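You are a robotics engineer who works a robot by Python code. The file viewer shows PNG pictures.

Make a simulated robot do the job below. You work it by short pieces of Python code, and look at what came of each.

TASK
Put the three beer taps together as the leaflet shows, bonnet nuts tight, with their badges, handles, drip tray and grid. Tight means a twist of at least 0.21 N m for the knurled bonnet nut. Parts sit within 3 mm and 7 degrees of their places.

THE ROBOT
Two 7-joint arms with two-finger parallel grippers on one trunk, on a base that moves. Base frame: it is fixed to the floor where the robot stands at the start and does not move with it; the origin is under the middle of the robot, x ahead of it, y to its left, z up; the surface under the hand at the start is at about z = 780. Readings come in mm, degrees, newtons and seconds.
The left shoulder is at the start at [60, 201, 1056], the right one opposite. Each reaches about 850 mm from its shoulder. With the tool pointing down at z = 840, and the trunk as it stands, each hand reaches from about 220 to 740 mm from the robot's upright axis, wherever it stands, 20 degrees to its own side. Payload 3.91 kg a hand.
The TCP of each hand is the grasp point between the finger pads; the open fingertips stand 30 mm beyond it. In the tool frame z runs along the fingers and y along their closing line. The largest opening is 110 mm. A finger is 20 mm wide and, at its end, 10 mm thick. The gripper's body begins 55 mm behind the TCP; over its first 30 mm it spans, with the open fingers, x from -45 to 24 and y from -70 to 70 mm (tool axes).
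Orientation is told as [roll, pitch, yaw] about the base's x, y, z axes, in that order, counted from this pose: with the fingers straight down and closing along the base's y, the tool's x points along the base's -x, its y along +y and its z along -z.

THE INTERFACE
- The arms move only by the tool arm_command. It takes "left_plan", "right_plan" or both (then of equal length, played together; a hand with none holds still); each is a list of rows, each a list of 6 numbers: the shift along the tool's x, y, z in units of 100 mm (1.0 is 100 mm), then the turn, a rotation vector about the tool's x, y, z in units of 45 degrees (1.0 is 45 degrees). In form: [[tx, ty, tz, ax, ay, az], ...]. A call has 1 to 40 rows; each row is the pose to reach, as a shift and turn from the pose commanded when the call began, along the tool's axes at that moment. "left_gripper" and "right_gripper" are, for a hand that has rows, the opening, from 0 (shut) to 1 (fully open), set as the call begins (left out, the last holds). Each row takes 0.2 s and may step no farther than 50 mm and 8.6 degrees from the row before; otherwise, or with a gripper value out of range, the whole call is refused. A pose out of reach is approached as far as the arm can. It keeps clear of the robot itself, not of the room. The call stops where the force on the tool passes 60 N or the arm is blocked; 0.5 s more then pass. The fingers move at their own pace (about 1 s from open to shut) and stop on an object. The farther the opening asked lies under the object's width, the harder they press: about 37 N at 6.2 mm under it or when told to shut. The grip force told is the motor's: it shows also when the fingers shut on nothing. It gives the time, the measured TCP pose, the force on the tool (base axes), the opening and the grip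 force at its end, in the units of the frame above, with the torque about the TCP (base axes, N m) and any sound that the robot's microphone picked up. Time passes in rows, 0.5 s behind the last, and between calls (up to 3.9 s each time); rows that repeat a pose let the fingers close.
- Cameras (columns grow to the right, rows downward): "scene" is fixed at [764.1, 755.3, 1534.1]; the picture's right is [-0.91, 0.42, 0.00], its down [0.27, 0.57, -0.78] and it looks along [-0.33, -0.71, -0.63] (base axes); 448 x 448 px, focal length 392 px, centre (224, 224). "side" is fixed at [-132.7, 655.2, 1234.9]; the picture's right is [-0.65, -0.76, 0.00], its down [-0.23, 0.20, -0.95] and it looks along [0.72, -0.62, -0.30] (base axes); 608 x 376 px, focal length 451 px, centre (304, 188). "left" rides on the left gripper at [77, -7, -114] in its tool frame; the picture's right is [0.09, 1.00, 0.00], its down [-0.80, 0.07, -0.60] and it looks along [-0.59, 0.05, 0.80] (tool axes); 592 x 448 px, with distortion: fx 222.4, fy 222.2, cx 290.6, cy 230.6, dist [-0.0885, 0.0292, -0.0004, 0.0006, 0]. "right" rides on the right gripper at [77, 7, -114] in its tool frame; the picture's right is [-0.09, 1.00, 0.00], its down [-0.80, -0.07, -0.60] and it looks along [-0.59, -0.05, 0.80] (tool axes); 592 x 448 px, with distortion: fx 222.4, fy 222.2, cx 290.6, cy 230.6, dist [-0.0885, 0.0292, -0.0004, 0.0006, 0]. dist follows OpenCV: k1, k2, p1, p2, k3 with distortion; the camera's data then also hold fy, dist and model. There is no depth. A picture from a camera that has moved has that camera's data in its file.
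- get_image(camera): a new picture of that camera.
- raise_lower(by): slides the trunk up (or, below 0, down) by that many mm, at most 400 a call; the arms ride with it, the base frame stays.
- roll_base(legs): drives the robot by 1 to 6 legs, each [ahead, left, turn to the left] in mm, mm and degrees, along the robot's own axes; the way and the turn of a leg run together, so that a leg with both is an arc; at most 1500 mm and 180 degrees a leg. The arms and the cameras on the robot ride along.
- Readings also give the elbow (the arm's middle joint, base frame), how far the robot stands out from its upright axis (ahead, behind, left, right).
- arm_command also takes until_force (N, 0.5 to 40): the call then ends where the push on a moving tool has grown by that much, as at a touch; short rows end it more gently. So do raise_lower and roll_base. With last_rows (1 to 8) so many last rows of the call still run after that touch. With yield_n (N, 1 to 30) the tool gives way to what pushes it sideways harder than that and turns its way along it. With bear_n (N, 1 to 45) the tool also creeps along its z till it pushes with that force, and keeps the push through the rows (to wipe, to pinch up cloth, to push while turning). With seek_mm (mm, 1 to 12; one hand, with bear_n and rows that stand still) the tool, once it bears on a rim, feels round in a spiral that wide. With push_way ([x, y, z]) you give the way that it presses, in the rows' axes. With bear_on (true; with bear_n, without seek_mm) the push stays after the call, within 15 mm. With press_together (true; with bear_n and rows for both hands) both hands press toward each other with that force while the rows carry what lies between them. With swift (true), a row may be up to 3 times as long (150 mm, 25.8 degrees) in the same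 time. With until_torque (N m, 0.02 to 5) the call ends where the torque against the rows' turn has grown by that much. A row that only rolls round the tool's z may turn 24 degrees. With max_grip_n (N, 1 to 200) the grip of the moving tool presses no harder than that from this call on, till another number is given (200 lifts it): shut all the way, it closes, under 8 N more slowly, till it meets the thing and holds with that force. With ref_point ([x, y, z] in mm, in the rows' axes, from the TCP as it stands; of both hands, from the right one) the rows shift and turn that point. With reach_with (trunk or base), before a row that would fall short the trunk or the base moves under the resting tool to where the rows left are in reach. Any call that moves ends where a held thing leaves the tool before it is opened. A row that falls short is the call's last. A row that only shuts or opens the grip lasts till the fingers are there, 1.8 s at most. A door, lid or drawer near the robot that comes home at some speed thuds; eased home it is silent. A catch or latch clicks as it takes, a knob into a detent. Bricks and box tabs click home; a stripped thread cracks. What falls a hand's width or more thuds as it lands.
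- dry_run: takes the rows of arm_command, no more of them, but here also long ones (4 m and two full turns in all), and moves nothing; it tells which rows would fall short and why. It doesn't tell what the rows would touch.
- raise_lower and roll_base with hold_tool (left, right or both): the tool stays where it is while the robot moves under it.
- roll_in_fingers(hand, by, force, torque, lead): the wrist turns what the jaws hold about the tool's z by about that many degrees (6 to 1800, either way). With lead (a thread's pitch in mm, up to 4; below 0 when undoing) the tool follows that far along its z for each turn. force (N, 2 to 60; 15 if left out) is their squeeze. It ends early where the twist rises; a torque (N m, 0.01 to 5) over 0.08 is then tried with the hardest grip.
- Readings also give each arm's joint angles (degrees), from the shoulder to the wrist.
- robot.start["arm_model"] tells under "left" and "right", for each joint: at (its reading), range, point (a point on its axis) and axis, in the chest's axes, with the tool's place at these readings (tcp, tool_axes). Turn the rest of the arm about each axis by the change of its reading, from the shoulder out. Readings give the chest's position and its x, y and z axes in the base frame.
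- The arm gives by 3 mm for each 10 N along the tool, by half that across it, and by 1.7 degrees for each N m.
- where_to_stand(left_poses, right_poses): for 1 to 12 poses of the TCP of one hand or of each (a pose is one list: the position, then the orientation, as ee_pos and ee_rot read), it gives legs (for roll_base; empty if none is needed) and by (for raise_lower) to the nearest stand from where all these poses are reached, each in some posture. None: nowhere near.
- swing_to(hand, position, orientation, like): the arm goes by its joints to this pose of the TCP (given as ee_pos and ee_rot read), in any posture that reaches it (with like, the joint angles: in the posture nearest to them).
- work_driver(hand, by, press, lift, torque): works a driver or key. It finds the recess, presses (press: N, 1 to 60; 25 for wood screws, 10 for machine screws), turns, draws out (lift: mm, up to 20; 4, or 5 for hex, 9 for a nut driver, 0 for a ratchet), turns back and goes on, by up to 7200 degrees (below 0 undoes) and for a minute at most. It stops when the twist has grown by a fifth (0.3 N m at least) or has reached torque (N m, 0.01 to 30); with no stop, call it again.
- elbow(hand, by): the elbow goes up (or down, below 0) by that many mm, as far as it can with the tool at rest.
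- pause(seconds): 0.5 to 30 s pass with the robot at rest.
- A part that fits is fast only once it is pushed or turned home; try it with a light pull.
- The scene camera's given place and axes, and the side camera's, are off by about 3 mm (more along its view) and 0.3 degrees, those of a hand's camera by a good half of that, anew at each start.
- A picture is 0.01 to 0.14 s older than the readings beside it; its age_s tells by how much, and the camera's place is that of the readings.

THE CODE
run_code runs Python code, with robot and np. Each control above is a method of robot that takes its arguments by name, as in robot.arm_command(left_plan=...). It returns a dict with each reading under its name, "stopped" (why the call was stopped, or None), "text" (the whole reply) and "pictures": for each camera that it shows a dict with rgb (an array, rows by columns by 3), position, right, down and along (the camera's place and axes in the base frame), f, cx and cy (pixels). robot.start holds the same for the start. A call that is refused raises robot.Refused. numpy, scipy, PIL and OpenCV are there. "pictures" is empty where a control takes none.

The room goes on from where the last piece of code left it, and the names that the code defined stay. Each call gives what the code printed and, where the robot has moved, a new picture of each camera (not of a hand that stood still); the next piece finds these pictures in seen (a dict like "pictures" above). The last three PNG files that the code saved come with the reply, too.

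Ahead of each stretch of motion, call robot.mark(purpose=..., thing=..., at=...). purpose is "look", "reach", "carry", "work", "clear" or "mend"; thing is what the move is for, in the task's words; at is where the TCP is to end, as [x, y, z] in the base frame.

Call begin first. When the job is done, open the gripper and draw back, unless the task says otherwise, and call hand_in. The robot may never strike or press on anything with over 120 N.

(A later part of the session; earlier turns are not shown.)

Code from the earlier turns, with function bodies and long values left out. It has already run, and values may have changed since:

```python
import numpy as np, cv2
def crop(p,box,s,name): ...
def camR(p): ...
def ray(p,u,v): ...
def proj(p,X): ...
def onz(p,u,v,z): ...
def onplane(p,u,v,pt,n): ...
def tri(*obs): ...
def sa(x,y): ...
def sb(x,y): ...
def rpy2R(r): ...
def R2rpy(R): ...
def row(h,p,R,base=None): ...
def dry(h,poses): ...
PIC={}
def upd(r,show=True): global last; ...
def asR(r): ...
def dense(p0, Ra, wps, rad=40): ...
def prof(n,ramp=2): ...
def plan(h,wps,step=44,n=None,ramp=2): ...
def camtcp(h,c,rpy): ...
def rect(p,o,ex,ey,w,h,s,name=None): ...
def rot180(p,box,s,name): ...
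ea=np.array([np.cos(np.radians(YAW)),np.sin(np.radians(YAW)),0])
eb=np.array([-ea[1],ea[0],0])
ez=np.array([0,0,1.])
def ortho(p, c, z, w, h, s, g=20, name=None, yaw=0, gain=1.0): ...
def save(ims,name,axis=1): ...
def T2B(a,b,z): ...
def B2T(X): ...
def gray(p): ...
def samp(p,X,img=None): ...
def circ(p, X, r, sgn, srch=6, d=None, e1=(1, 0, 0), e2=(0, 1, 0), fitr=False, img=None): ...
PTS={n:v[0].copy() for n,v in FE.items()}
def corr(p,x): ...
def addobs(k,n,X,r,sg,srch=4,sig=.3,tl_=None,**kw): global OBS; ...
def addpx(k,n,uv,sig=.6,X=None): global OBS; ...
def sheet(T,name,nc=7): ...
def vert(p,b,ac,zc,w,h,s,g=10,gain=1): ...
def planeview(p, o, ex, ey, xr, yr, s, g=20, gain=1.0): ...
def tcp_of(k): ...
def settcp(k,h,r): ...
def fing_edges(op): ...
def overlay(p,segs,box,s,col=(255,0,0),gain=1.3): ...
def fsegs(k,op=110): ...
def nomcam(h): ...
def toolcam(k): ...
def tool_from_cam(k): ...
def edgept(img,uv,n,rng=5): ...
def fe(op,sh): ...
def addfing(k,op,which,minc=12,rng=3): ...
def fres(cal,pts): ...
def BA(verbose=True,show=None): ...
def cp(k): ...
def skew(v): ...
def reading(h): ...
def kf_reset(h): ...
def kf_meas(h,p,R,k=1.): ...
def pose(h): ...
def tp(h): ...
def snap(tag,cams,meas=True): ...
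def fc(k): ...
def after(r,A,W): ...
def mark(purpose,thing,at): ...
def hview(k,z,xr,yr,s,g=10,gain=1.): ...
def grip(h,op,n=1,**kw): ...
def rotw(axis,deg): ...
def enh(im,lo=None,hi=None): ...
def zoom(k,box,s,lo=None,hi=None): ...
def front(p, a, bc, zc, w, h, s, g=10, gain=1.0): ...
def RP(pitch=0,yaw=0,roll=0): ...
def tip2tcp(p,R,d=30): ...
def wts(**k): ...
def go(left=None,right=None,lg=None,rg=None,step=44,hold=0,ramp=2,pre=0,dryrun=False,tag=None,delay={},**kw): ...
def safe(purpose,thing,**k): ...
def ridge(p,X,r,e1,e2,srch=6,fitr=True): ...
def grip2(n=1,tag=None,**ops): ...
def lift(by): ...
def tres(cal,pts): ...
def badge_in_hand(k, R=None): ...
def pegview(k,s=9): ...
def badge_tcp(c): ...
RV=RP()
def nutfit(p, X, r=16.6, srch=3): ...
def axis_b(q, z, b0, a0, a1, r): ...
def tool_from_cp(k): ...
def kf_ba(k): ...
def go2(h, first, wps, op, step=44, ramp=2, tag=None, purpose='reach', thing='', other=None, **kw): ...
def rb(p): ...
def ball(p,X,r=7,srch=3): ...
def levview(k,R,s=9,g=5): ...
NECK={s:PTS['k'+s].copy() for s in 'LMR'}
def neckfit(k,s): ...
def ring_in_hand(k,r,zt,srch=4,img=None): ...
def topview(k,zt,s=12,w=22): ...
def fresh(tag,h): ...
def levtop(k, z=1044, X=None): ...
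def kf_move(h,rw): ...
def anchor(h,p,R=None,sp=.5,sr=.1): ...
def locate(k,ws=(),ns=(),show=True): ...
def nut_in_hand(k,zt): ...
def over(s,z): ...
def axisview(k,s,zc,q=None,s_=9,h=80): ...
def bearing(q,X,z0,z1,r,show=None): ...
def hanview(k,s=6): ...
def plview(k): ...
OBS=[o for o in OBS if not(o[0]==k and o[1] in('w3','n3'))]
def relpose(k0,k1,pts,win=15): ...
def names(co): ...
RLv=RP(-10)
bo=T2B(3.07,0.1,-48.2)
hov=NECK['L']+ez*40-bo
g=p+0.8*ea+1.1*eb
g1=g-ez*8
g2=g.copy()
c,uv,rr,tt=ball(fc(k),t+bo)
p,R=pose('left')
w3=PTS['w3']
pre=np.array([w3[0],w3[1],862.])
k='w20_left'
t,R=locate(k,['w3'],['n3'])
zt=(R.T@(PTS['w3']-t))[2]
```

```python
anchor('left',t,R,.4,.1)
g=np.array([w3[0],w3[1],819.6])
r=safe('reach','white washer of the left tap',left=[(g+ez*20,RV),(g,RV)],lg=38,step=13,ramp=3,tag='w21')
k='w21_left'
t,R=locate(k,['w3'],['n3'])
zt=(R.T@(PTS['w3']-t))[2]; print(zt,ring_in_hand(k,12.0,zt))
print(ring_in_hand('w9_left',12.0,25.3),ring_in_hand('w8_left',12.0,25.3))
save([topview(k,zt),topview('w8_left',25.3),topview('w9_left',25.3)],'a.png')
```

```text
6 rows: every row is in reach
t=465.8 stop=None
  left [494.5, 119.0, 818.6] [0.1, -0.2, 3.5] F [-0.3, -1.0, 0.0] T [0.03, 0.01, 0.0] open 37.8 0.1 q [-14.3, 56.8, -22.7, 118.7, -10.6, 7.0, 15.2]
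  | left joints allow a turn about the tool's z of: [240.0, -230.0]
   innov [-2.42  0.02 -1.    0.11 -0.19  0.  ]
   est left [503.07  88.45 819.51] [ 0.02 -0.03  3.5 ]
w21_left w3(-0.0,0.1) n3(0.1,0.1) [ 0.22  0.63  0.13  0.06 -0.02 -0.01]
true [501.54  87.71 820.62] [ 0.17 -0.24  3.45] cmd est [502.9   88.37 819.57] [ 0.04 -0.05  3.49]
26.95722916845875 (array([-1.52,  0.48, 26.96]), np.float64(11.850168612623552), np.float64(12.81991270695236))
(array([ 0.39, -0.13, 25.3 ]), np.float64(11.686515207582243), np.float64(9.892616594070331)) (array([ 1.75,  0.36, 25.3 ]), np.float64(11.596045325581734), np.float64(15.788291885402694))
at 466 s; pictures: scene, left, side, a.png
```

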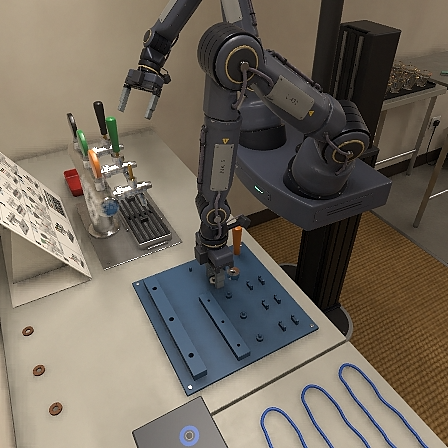

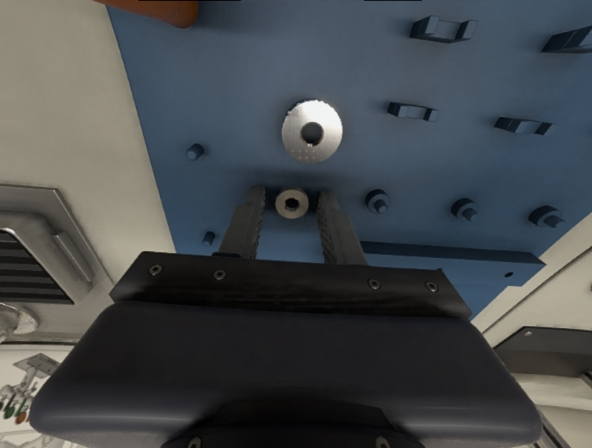

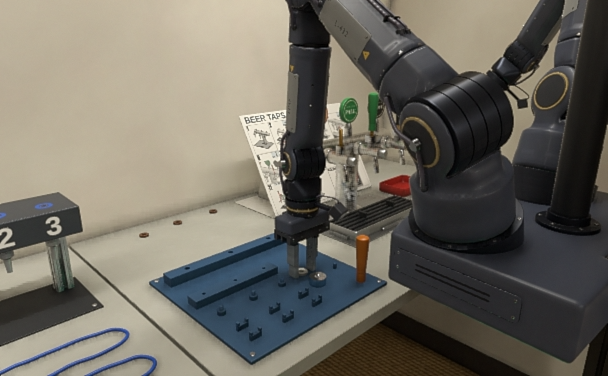

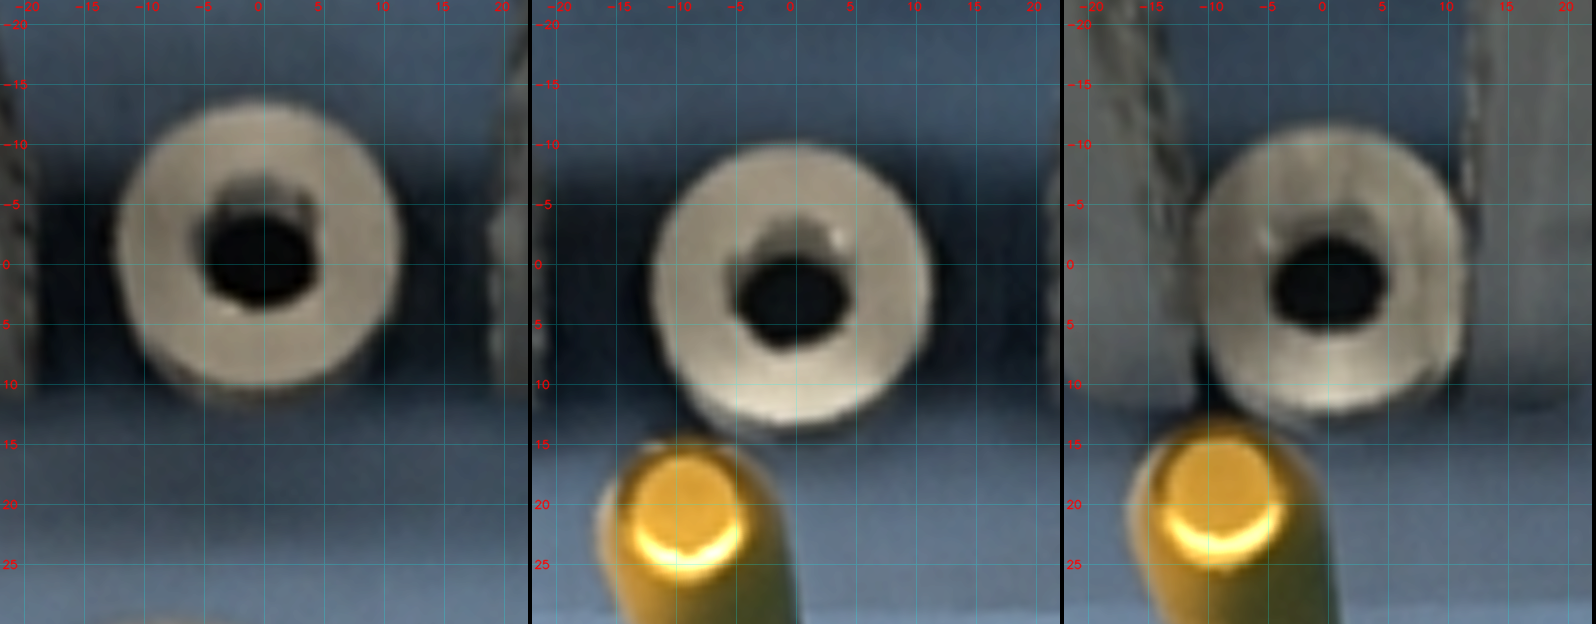

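```python
anchor('left',t,R,.4,.1)
p,R=pose('left')
g=p+R@np.array([-1.3,0.5,1.3])
mark('reach','white washer of the left tap',g)
r=go(left=[(g,RV)],lg=0,step=16,ramp=1,hold=4,tag='w22')
k='w22_left'
c,uv,q,rr=nutfit(cp(k),PTS['n3'],srch=5); addpx(k,'n3',uv,.4); t,R=locate(k)
for zt in(24.5,25.3,26): print(ring_in_hand(k,11.8,zt))
save([topview(k,25.3),topview('w9_left',25.3)],'a.png')
```

```text
t=466.9 stop=None
  left [496.2, 120.8, 817.2] [-0.3, 0.1, 3.5] F [-0.5, 1.4, 4.8] T [0.08, -0.03, 0.04] open 22.5 37.1 q [-13.4, 56.8, -22.2, 118.3, -10.8, 7.5, 14.8]
  | left joints allow a turn about the tool's z of: [240.0, -230.0]
   innov [-0.32  2.06 -2.13 -0.31  0.08  0.  ]
   est left [502.83  88.39 819.14] [-0.06  0.02  3.5 ]
w22_left n3(0.3,-0.0) [ 1.02 -0.08 -0.1  -0.01 -0.06 -0.03]
true [502.24  88.54 819.88] [-0.16  0.09  3.49] cmd est [502.8   88.31 819.2 ] [-0.09  0.03  3.5 ]
(array([-0.51, -0.21, 24.5 ]), np.float64(11.716041299275842), np.float64(8.592590634342104))
(array([-0.96, -0.16, 25.3 ]), np.float64(11.77771259505707), np.float64(8.58554577480261))
(array([-1.37, -0.11, 26.  ]), np.float64(11.839483940087609), np.float64(8.576784054779365))
at 467 s; pictures: scene, left, side, a.png
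```

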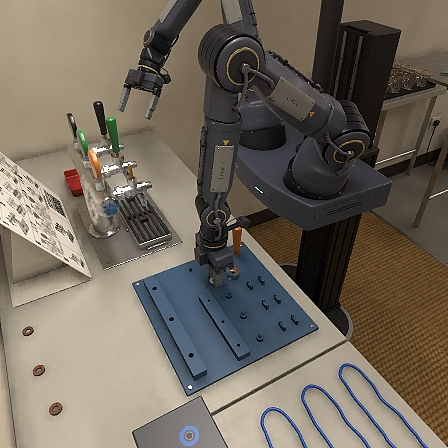

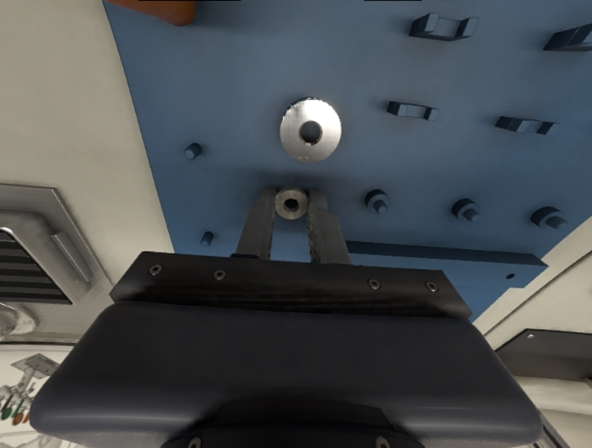

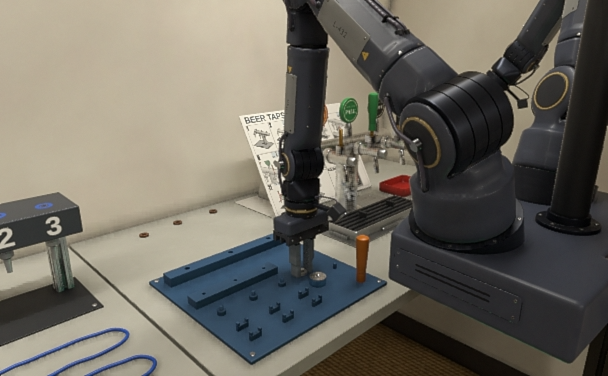

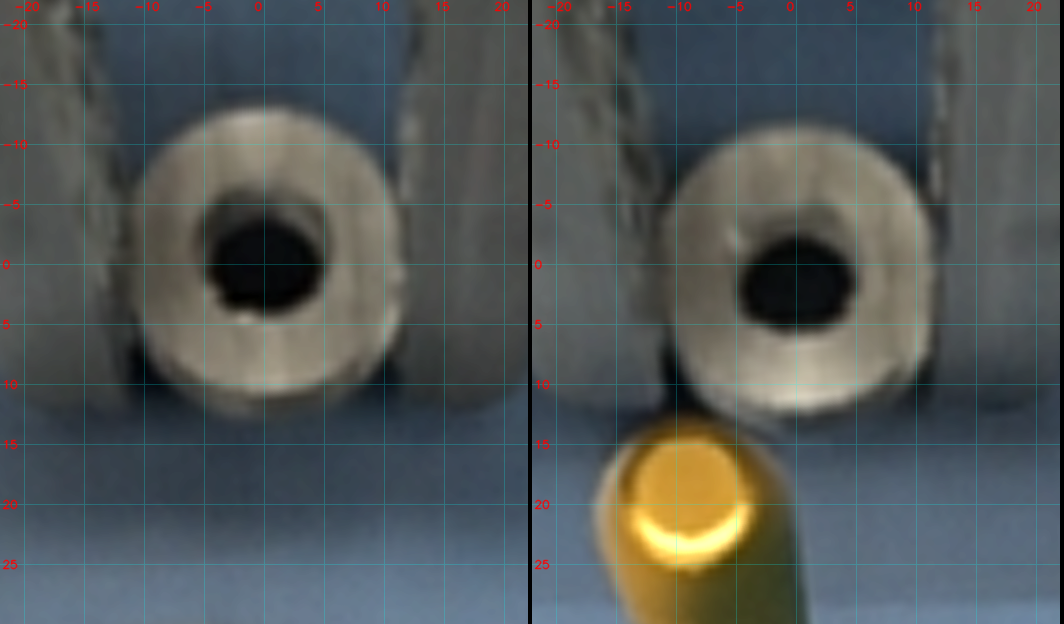

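```python
p,R=pose('left')
hov=over('L',1104)-0.9*ea
r=safe('carry','white washer of the left tap',left=[(p+ez*60,RV),(T2B(540,20,1010),RV),(T2B(600,-110,1120),RV),(hov+ez*22,RV),(hov,RV)],step=32,ramp=4,tag='w23')
k='w23_left'
t,R=PIC[k]['tcp']; zr=t[2]-1043.5
print(ring_in_hand(k,11.8,25.3)); print(levtop(k,1043.5,NECK['L']))
save([topview(k,25.3),planeview(toolcam(k),[0,0,zr],[0,-1,0],[1,0,0],(-14,14),(-10,22),18,2,1.2),topview(k,t[2]-1001.6)],'a.png')
```

```text
19 rows: every row is in reach
t=471.1 stop=None
  left [616.6, -107.1, 1100.1] [-0.4, 0.2, 3.5] F [0.8, -0.2, -0.7] T [-0.03, 0.01, -0.01] open 22.5 36.3 q [-43.2, 47.3, -18.5, 73.8, -3.9, 70.4, 34.1]
  | left joints allow a turn about the tool's z of: [230.0, -170.0]
   innov [-1.17  0.99 -3.9  -0.41  0.18  0.  ]
   est left [ 610.02 -145.42 1103.63] [-0.03  0.04  3.49]
(array([ 1.21, -2.83, 25.3 ]), np.float64(12.102057649186188), np.float64(2.4567231129563516))
(np.float64(612.9227664999748), np.float64(-147.15249011641737), np.float64(7.299999999999585))
at 471 s; pictures: scene, left, side, a.png
```

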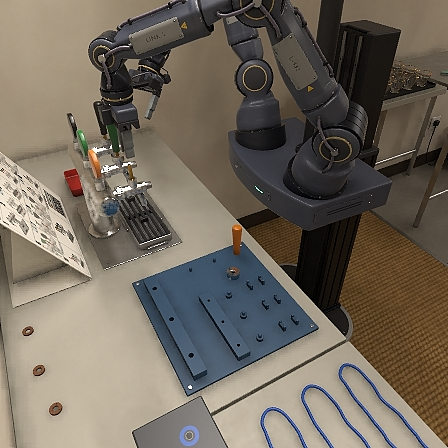

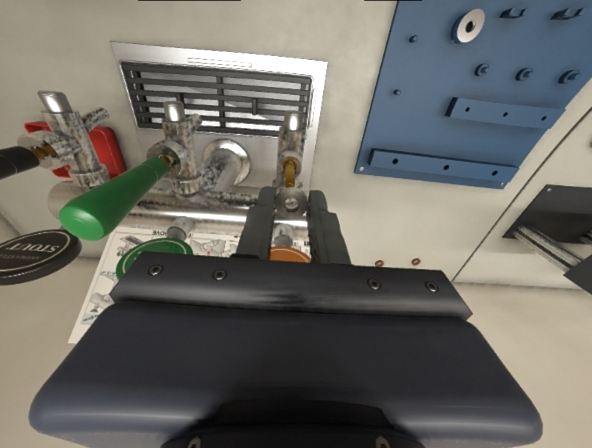

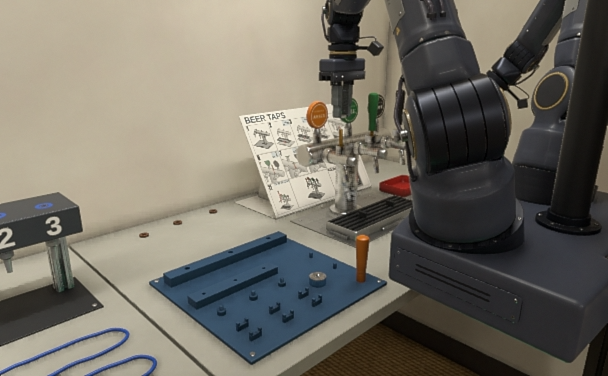

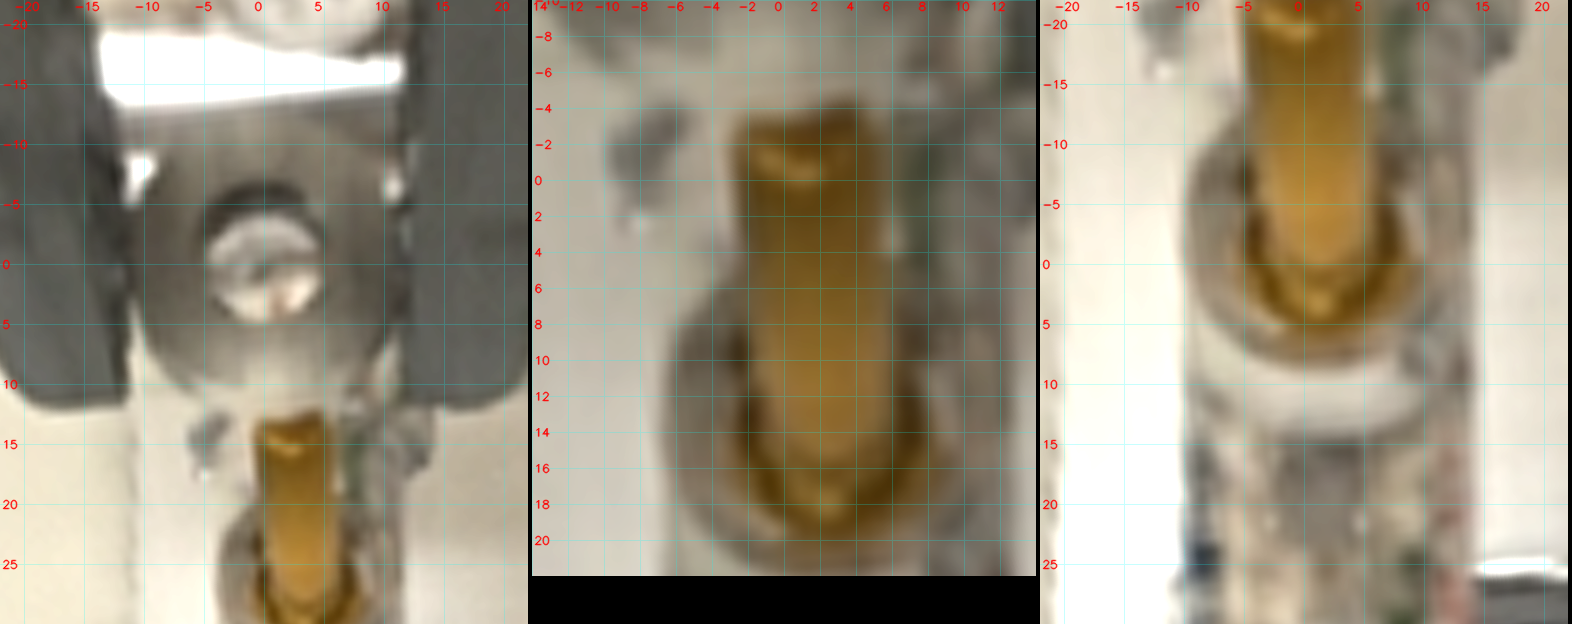

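```python
k='w23_left'
tl=[]
addobs(k,'s4',PTS['s4'],4,1,srch=7,tl_=tl); addobs(k,'s3',PTS['s3'],4,1,srch=7,sig=.6,tl_=tl)
t,R=locate(k,[],['n3'])
anchor('left',t,R,.5,.1); PIC[k]['tcp']=pose('left')
zr=t[2]-1043.5
save(tl+[planeview(toolcam(k),[0,0,zr],[0,-1,0],[1,0,0],(-14,14),(-10,22),18,2,1.2),topview(k,t[2]-1001.6),planeview(toolcam('w10_left'),[0,0,1104.6-1043.5],[0,-1,0],[1,0,0],(-14,14),(-10,22),18,2,1.2)],'a.png')
print(R.T@(NECK['L']-t))
```

```text
w23_left s4(-0.0,0.2) s3(-0.0,0.1) n3(-0.0,-0.2) [-0.04  0.07 -0.15  0.01 -0.02  0.01]
true [ 608.   -143.95 1101.14] [-0.16  0.15  3.38] cmd est [ 609.77 -145.29 1103.41] [-0.04  0.04  3.46]
[-3.19 -1.37 99.56]
at 471 s; pictures: a.png
```

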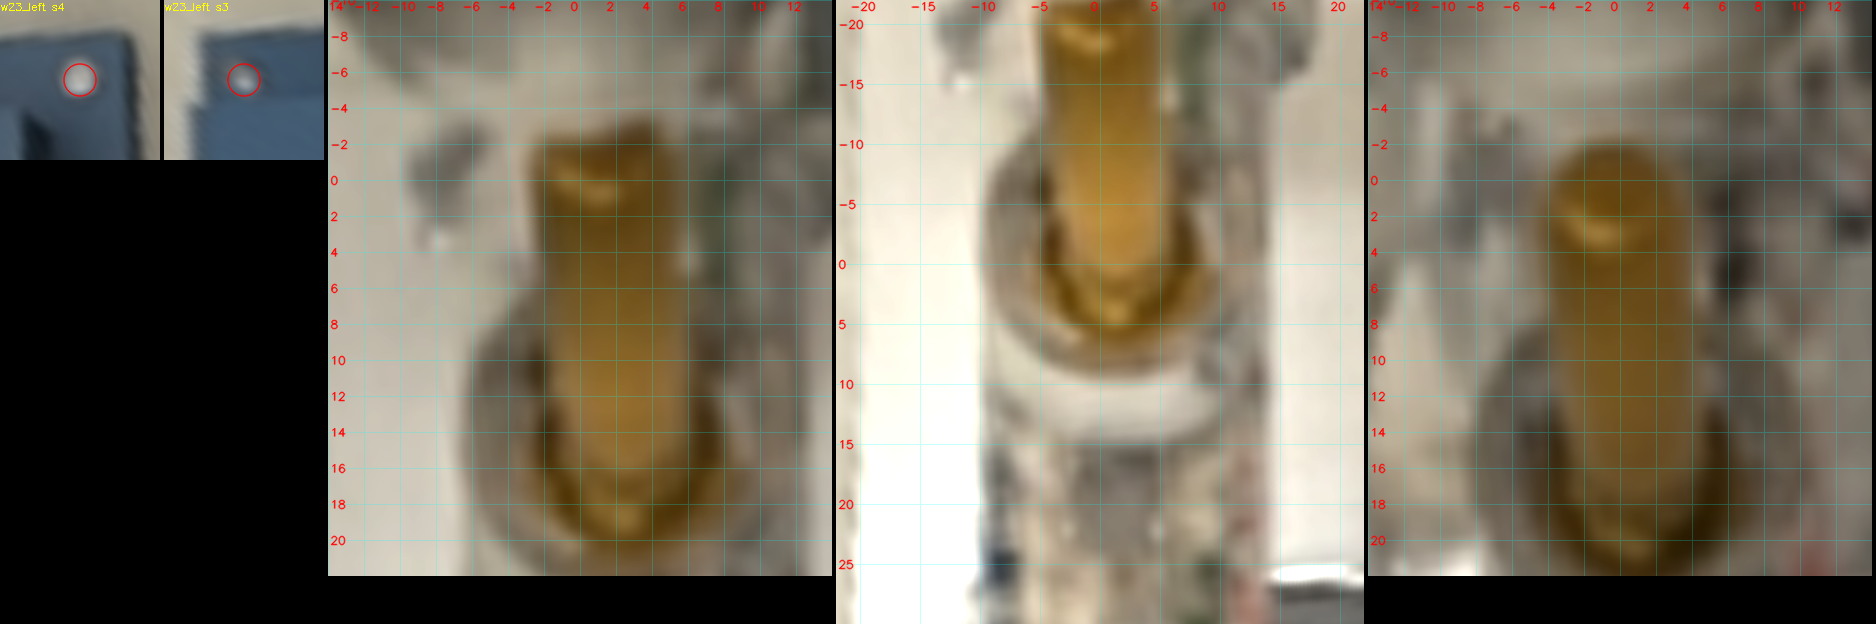

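```python
p,R=pose('left')
rod=p+R@np.array([-2.1,-1.0,zr]); print(B2T(rod))
g=rod-RV@np.array([-0.9,-0.15,0]); g[2]=1077
mark('carry','white washer of the left tap',g)
r=go(left=[(g,RV)],step=9,ramp=2,tag='w24')
k='w24_left'; t,R=PIC[k]['tcp']; zr=t[2]-1043.5
save([topview(k,25.3),topview(k,zr),topview(k,t[2]-1001.6)],'a.png')
```

```text
[ 609.94 -145.11 1043.5 ]
t=472.1 stop=None
  left [620.8, -106.3, 1077.7] [-0.2, 0.2, 4.1] F [0.5, 1.1, -0.3] T [0.03, -0.01, 0.0] open 22.5 36.9 q [-42.3, 49.2, -18.4, 74.9, -3.7, 67.4, 34.3]
  | left joints allow a turn about the tool's z of: [230.0, -170.0]
   innov [ 4.04  1.21  0.7  -0.21  0.19  0.6 ]
   est left [ 609.57 -144.85 1077.09] [-0.04  0.03  3.62]
at 472 s; pictures: scene, left, side, a.png
```

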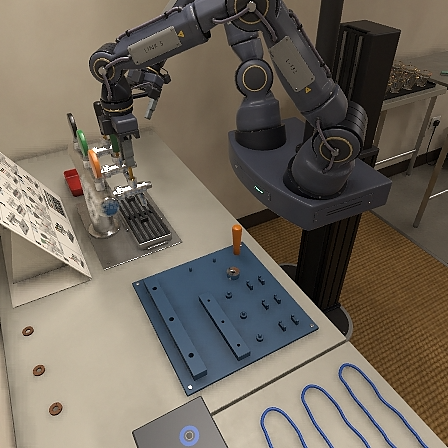

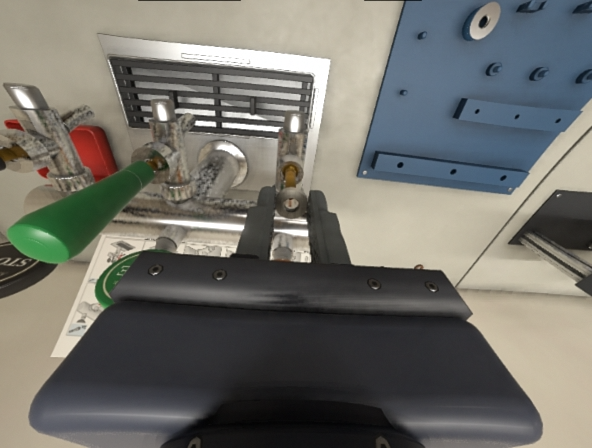

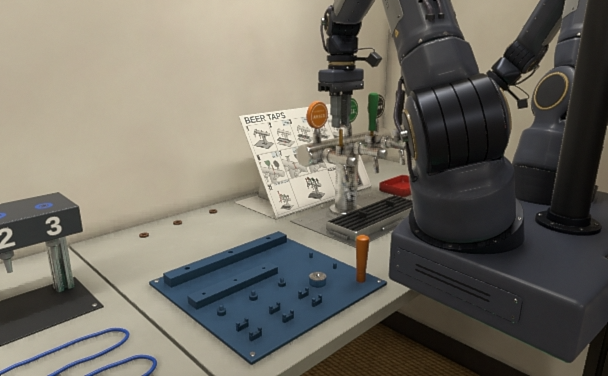

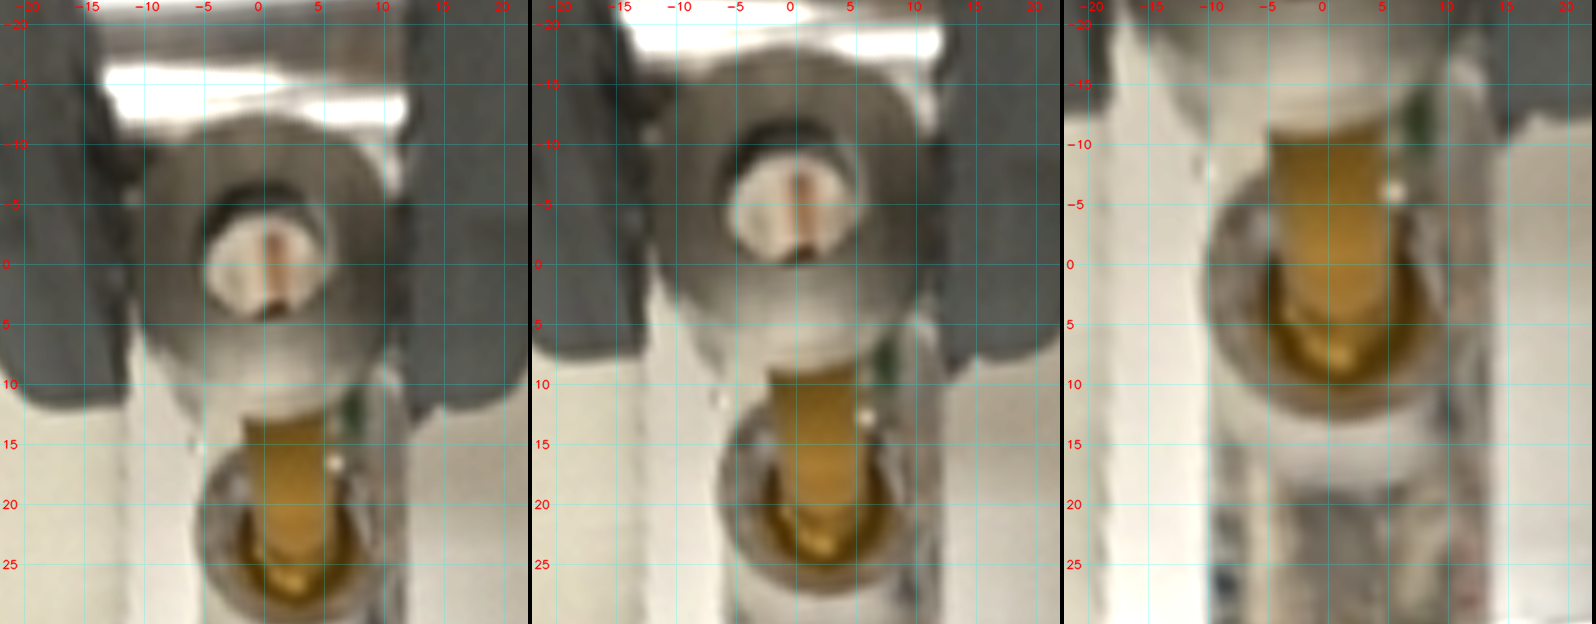

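```python
k='w24_left'
tl=[]
addobs(k,'s4',PTS['s4'],4,1,srch=7,tl_=tl); addobs(k,'s3',PTS['s3'],4,1,srch=7,sig=.6,tl_=tl)
t,R=locate(k,[],['n3'])
ptsL=[(126,66,812),(305,86,812),(132,117,812),(305,130,812),(195,100,812),(247,105,812),(112,43,787),(326,62,787),(412,38,795),(397,92,795),(481,70,795),(522,75,795),(392,165,808),(446,168,808),(361,168,789),(380,264,780),(415,262,780),(290,117,975),(174,106,975),(50,97,975),(170,160,1011),(291,140,985),(66,215,1110)]
x,rs,fl=relpose('w23_left',k,ptsL,win=21); print(np.round(x,2),np.abs(rs).max(1).round(1))
t_,R_=PIC['w23_left']['tcp']; tr=t_+R_@x[:3]; print('by tracking',B2T(tr))
zr=(t[2]+tr[2])/2-1043.5
save(tl+[planeview(toolcam(k),[0,0,zr],[0,-1,0],[1,0,0],(-14,14),(-10,22),18,2,1.2),planeview(toolcam('w11_left'),[0,0,33.07],[0,-1,0],[1,0,0],(-14,14),(-10,22),18,2,1.2)],'a.png')
```

```text
w24_left s4(0.1,-0.1) s3(0.1,0.2) n3(-0.2,-0.0) [-0.   -0.09  0.04 -0.   -0.01  0.02]
true [ 611.03 -144.17 1078.7 ] [-0.21  0.22  3.86] cmd est [ 609.73 -144.78 1077.29] [-0.07  0.06  3.66]
[-4.1  -1.25 23.56 -0.17  0.25 -0.43] [ 0.7  0.1  0.5  0.3  0.4  0.3  0.7  0.3  0.1  0.2  0.2  0.3  0.2  0.1  0.4  5.6  5.9  0.4  0.4 67.8  0.7  0.8  5. ]
by tracking [ 612.04 -145.27 1077.57]
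at 472 s; pictures: a.png
```

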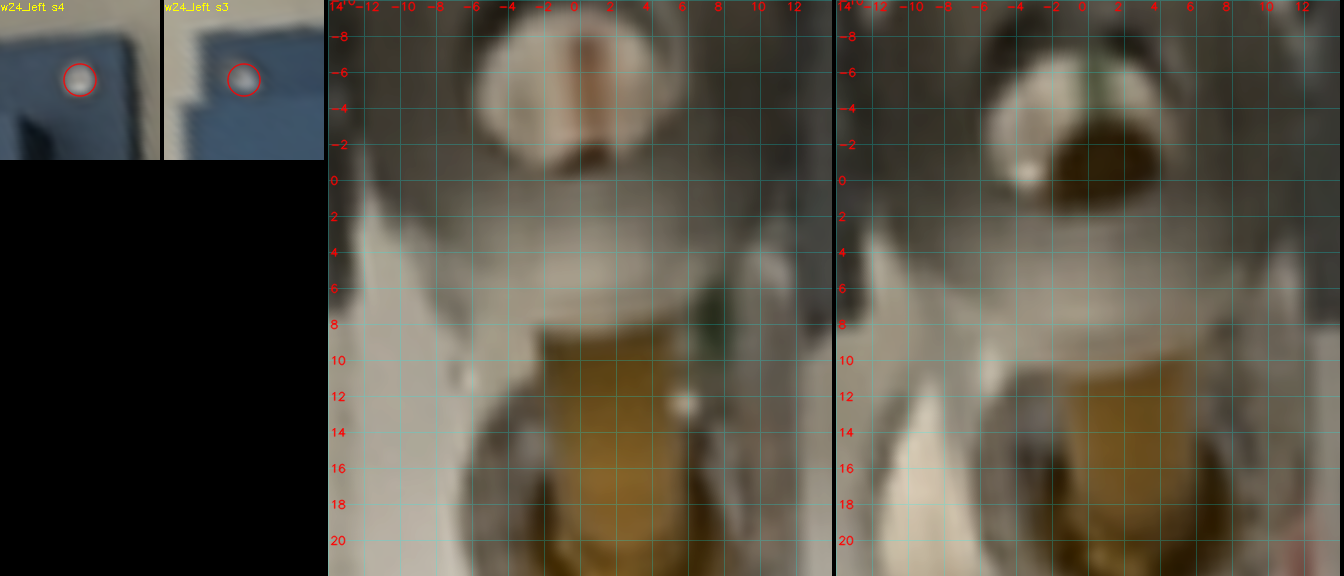

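```python
anchor('left',(t+tr)/2,R,.5,.1)
p,R=pose('left')
g=p+R@np.array([1.8,-0.6,0]); g1=g-ez*3; g2=g.copy(); g2[2]=1029
mark('carry','white washer of the left tap',g2)
r=go(left=[(g1,RV),(g2,RV)],step=5,ramp=4,until_force=4,tag='w25')
k='w25_left'; print(tp('left'))
save([zoom(k,(250,140,335,240),6),topview(k,25.3),topview('w12_left',25.3)],'a.png')
```

```text
t=475.5 stop=stopped in row 14 (left hand): the force on the tool changed by as much as was asked; the commanded pose now lies on the row's line, as far along as the tool got
  left [617.8, -107.4, 1031.5] [0.1, -0.2, 3.4] F [-0.3, -0.1, -0.5] T [0.02, -0.04, 0.0] open 22.5 37.1 q [-41.4, 52.3, -18.1, 78.5, -4.0, 60.3, 34.4]
  | left joints allow a turn about the tool's z of: [240.0, -170.0] | stopped in row 14 (left hand): the force on the tool changed by as much as was asked; the commanded pose now lies on the row's line, as far along as the tool got
   est left [ 610.09 -144.92 1031.5 ] [ 0.1 -0.2  3.4]
(array([ 610.06, -144.36, 1032.59]), array([ 0.13, -0.23,  3.4 ]))
at 476 s; pictures: scene, left, side, a.png
```

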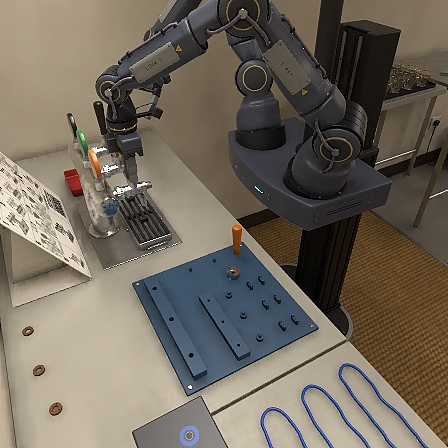

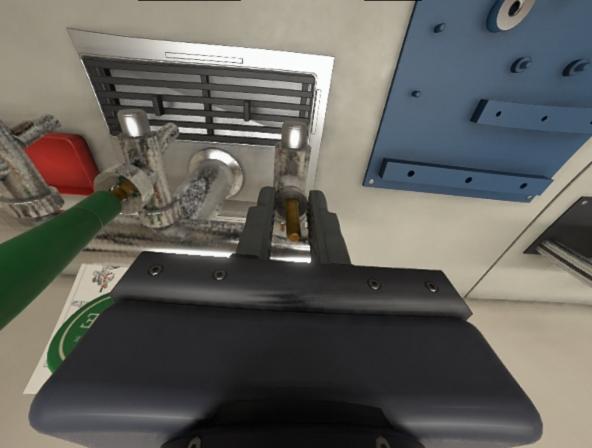

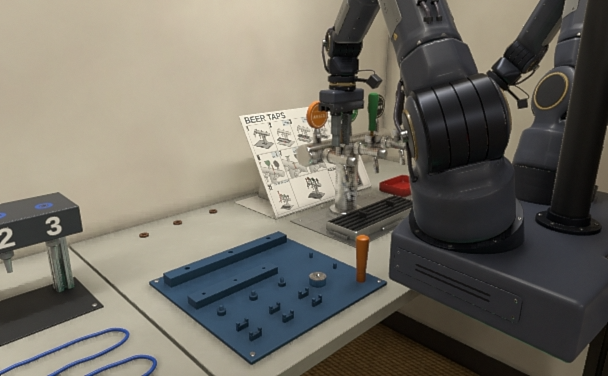

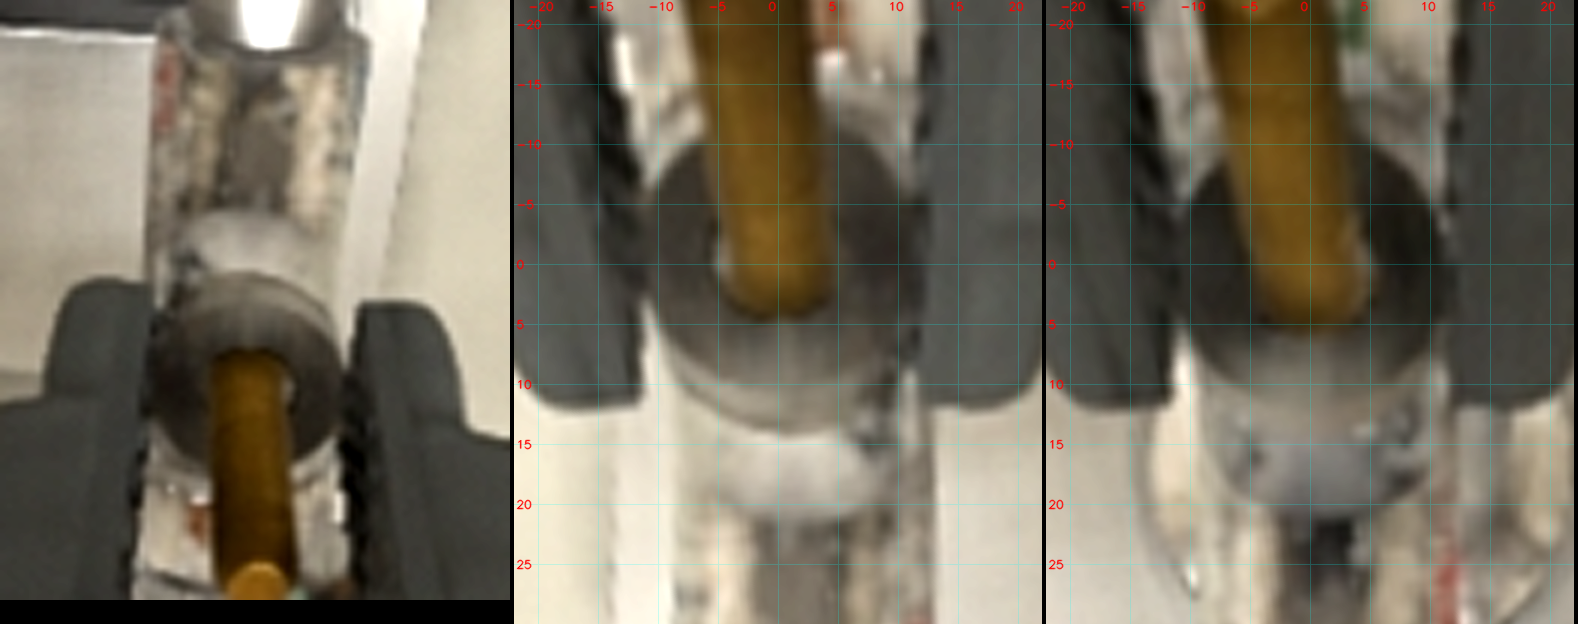

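```python
p,R=pose('left')
n3=PTS['n3']; print(B2T(n3))
pre=np.array([n3[0],n3[1],866.])
r=go2('left',[(p,R),(p+ez*0.5,R),(p+ez*3,R)],[(p-ea*10+ez*26,RV),(p-ea*40+ez*40,RV),(T2B(500,0,1030),RV),(T2B(458,85,950),RV),(pre+ez*35,RV),(pre,RV)],52,step=36,ramp=3,tag='n30',thing='bonnet nut of the left tap')
k='n30_left'
print(proj(cp(k),np.array([PTS[n] for n in('s1','s2','s3','s4','n3')])))
t,R=locate(k,[],['n3'])
zt=(R.T@(PTS['n3']-t))[2]; print(zt, nut_in_hand(k,zt))
save([zoom(k,(250,140,335,225),7),topview(k,zt,w=26)],'a.png')
```

```text
[451.71  94.52 804.4 ]
19 rows every row is in reach
t=480.7 stop=None
  left [443.2, 120.9, 863.3] [0.1, -0.2, 3.4] F [0.3, 0.3, -0.7] T [0.01, -0.01, -0.01] open 52.5 0.0 q [-19.3, 47.5, -26.0, 131.2, -16.4, 4.7, 20.7]
  | left joints allow a turn about the tool's z of: [250.0, -240.0]
   innov [-1.9  -1.02 -2.7   0.11 -0.19 -0.1 ]
   est left [451.1   94.11 864.86] [-0.03 -0.07  3.52]
[[595.13 105.15]
 [167.91  60.78]
 [416.15 322.15]
 [216.18 313.36]
 [291.41 184.03]]
n30_left n3(0.0,-0.1) [ 0.01 -0.12 -0.02 -0.02 -0.   -0.  ]
true [450.18  93.99 864.19] [ 0.07 -0.25  3.55] cmd est [450.92  94.07 864.68] [-0.01 -0.12  3.54]
59.78272859086281 (array([-1.24,  0.47, 59.78]), np.float64(16.55215584881973), np.float64(9.714728909230159))
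at 481 s; pictures: scene, left, side, a.png
```

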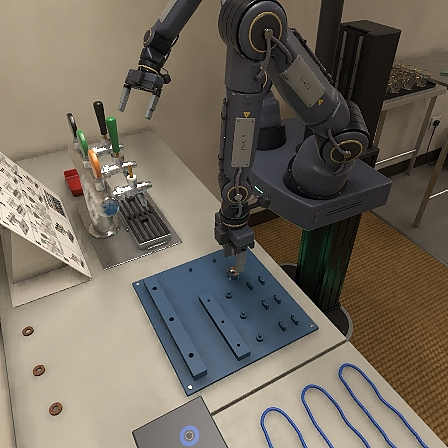

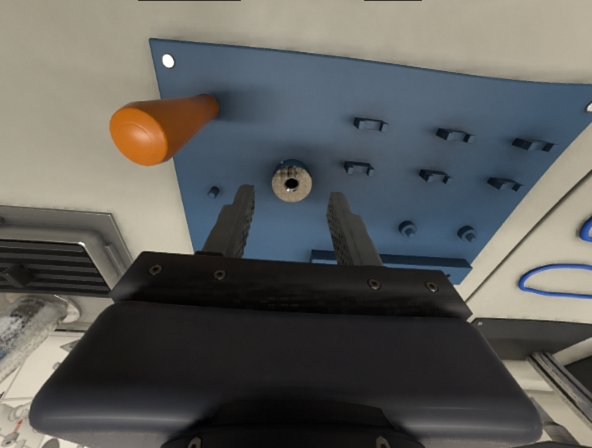

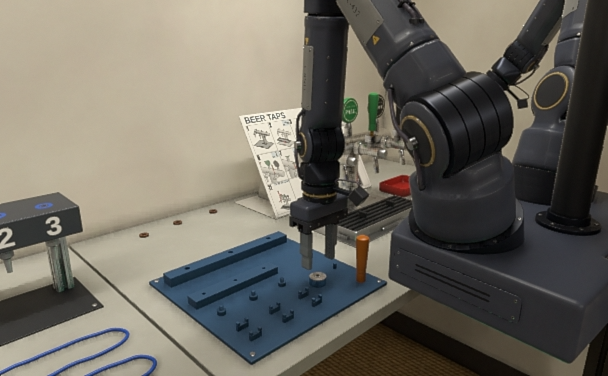

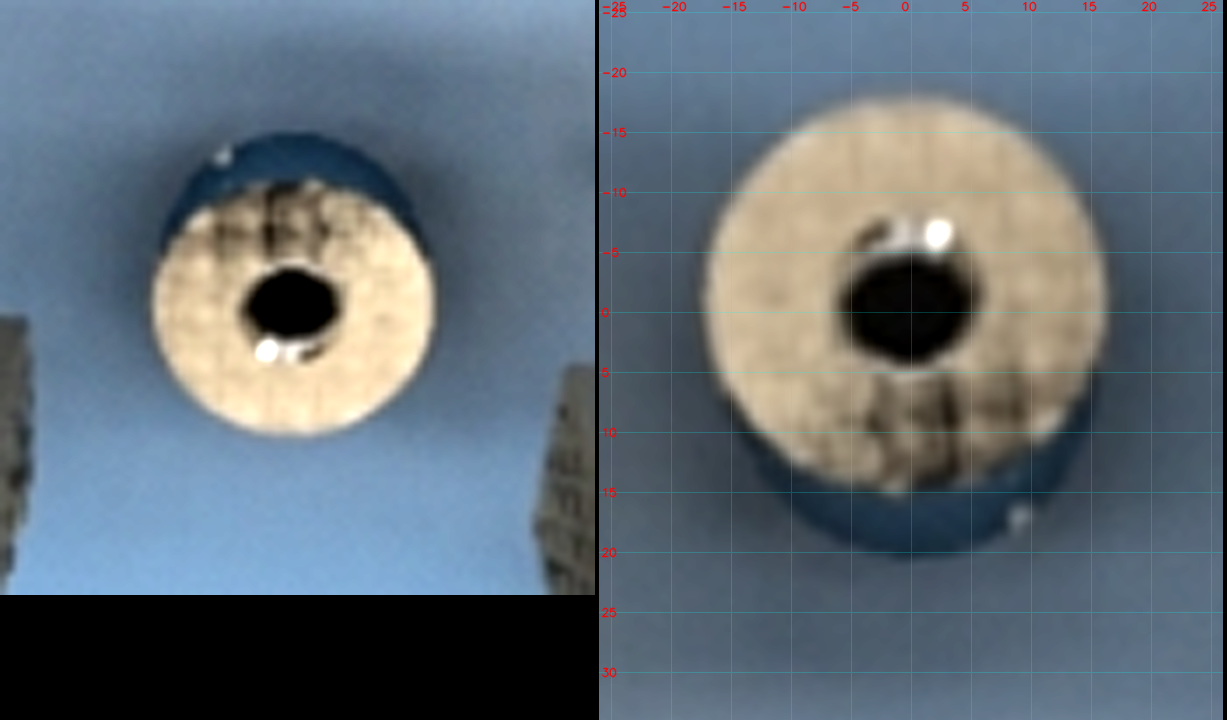

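```python
addobs(k,'s2',PTS['s2'],4,1); t,R=locate(k)
anchor('left',t,R,.4,.1)
g=np.array([PTS['n3'][0],PTS['n3'][1],820.7])
r=safe('reach','bonnet nut of the left tap',left=[(g+ez*20,RV),(g,RV)],lg=44,step=13,ramp=3,tag='n31')
k='n31_left'
addobs(k,'s2',PTS['s2'],4,1); t,R=locate(k,[],['n3'])
zt=(R.T@(PTS['n3']-t))[2]; print(zt, nut_in_hand(k,zt))
save([zoom(k,(235,150,350,260),6),topview(k,zt,w=26)],'a.png')
```

```text
n30_left n3(-0.1,-0.2) s2(0.0,0.1) [ 0.03 -0.11  0.2  -0.   -0.02  0.  ]
true [450.35  94.06 864.04] [ 0.08 -0.27  3.56] cmd est [450.92  94.07 864.68] [-0.01 -0.12  3.54]
6 rows: every row is in reach
t=482.1 stop=None
  left [447.4, 121.8, 822.5] [-0.2, 0.2, 3.4] F [-0.4, 0.5, 0.0] T [0.01, 0.01, 0.01] open 44.5 0.0 q [-15.2, 56.0, -24.4, 127.9, -16.2, -1.0, 20.3]
  | left joints allow a turn about the tool's z of: [270.0, -260.0]
   innov [ 2.29 -0.12  1.8  -0.21  0.19 -0.1 ]
   est left [451.9   94.47 820.86] [-0.04  0.03  3.48]
n31_left s2(-0.1,0.0) n3(0.5,-0.1) [ 0.51 -0.13 -0.4  -0.04 -0.04  0.03]
true [453.54  94.02 822.22] [-0.23  0.22  3.33] cmd est [452.06  94.36 820.95] [-0.08  0.05  3.45]
17.762237183623682 (array([ 1.74,  0.2 , 17.76]), np.float64(16.453454383748277), np.float64(8.622203781251564))
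at 482 s; pictures: scene, left, side, a.png
```

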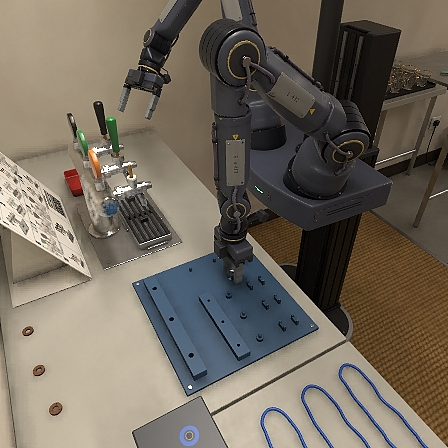

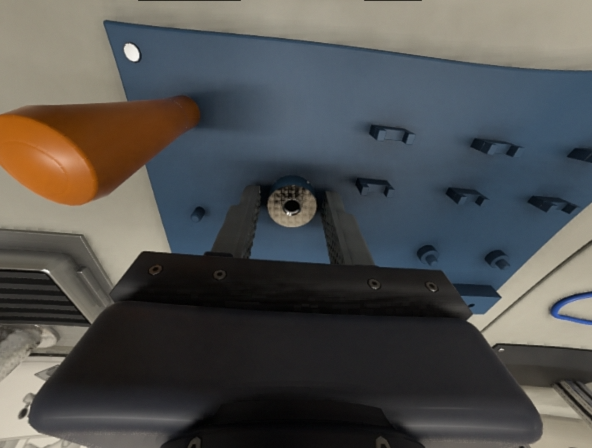

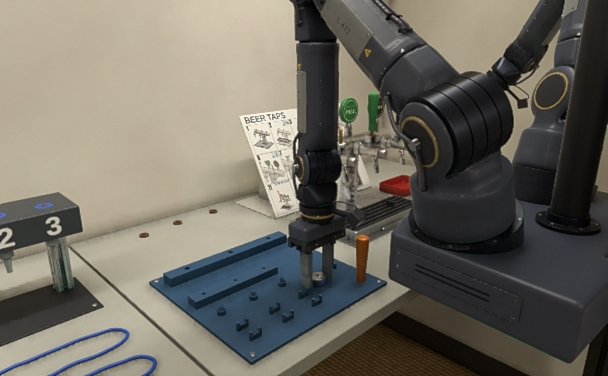

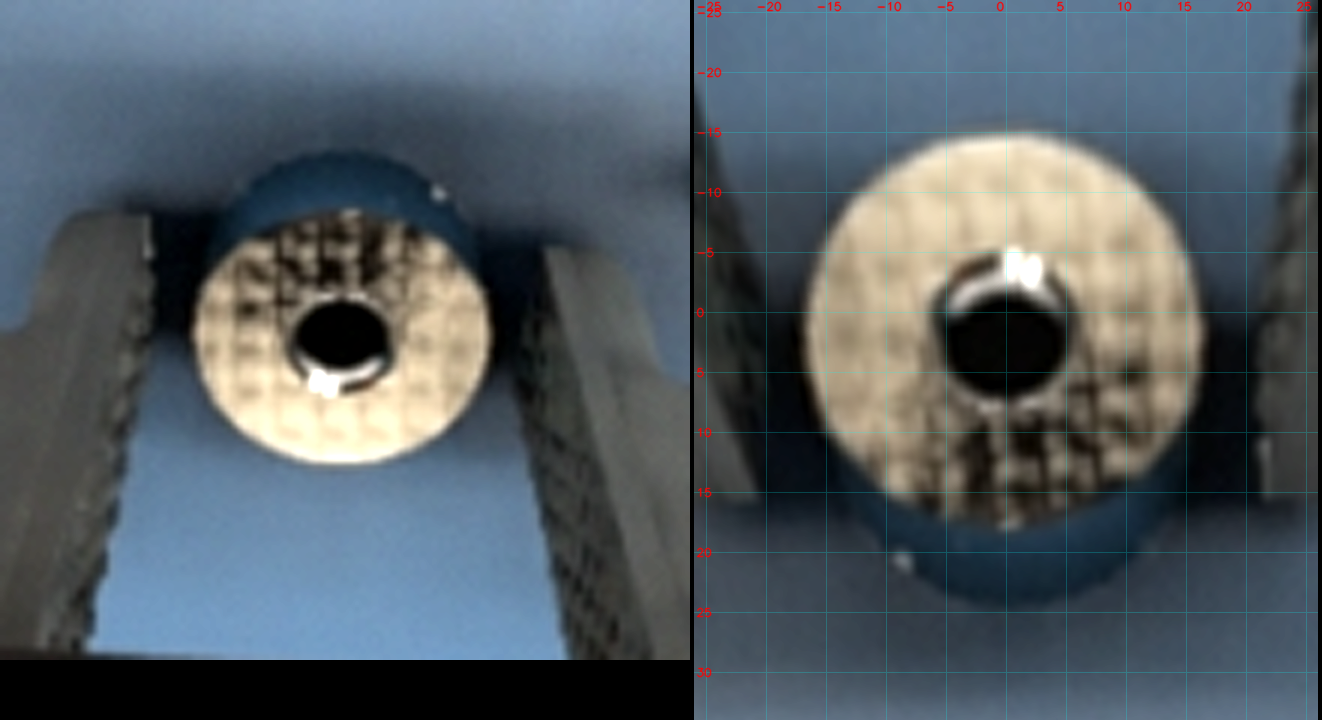

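```python
anchor('left',t,R,.4,.1)
p,R=pose('left')
g=p+R@np.array([1.2,0.2,1.3])
mark('reach','bonnet nut of the left tap',g)
r=go(left=[(g,RV)],lg=0,step=16,ramp=1,hold=4,tag='n32')
k='n32_left'
OBS=[o for o in OBS if o[0]!=k]
addobs(k,'s2',PTS['s2'],4,1); t,R=locate(k)
zt=(R.T@(PTS['n3']-t))[2]; print(zt, nut_in_hand(k,zt),nut_in_hand(k,15.5))
save([zoom(k,(235,150,350,260),6),topview(k,zt,w=26)],'a.png')
```

```text
t=483.3 stop=None
  left [445.3, 123.2, 820.5] [0.2, 0.1, 3.6] F [0.2, -0.4, 0.1] T [0.0, -0.01, 0.02] open 31.6 36.7 q [-15.8, 56.6, -25.0, 128.2, -15.9, -1.7, 20.5]
  | left joints allow a turn about the tool's z of: [270.0, -260.0]
   innov [-0.44  1.55 -0.43  0.19  0.11  0.1 ]
   est left [452.3   94.35 820.89] [0.04 0.02 3.52]
n32_left s2(0.1,0.0) [ 0.55  0.11  0.54  0.04 -0.07 -0.02]
true [451.63  95.3  821.74] [ 0.15 -0.06  3.43] cmd est [452.21  94.37 820.98] [0.05 0.01 3.5 ]
17.260265049015686 (array([-0.6 ,  0.02, 17.26]), np.float64(16.36411251855911), np.float64(6.595514042062395)) (array([ 0.48, -0.08, 15.5 ]), np.float64(16.147196044776948), np.float64(6.610920229018164))
at 483 s; pictures: scene, left, side, a.png
```

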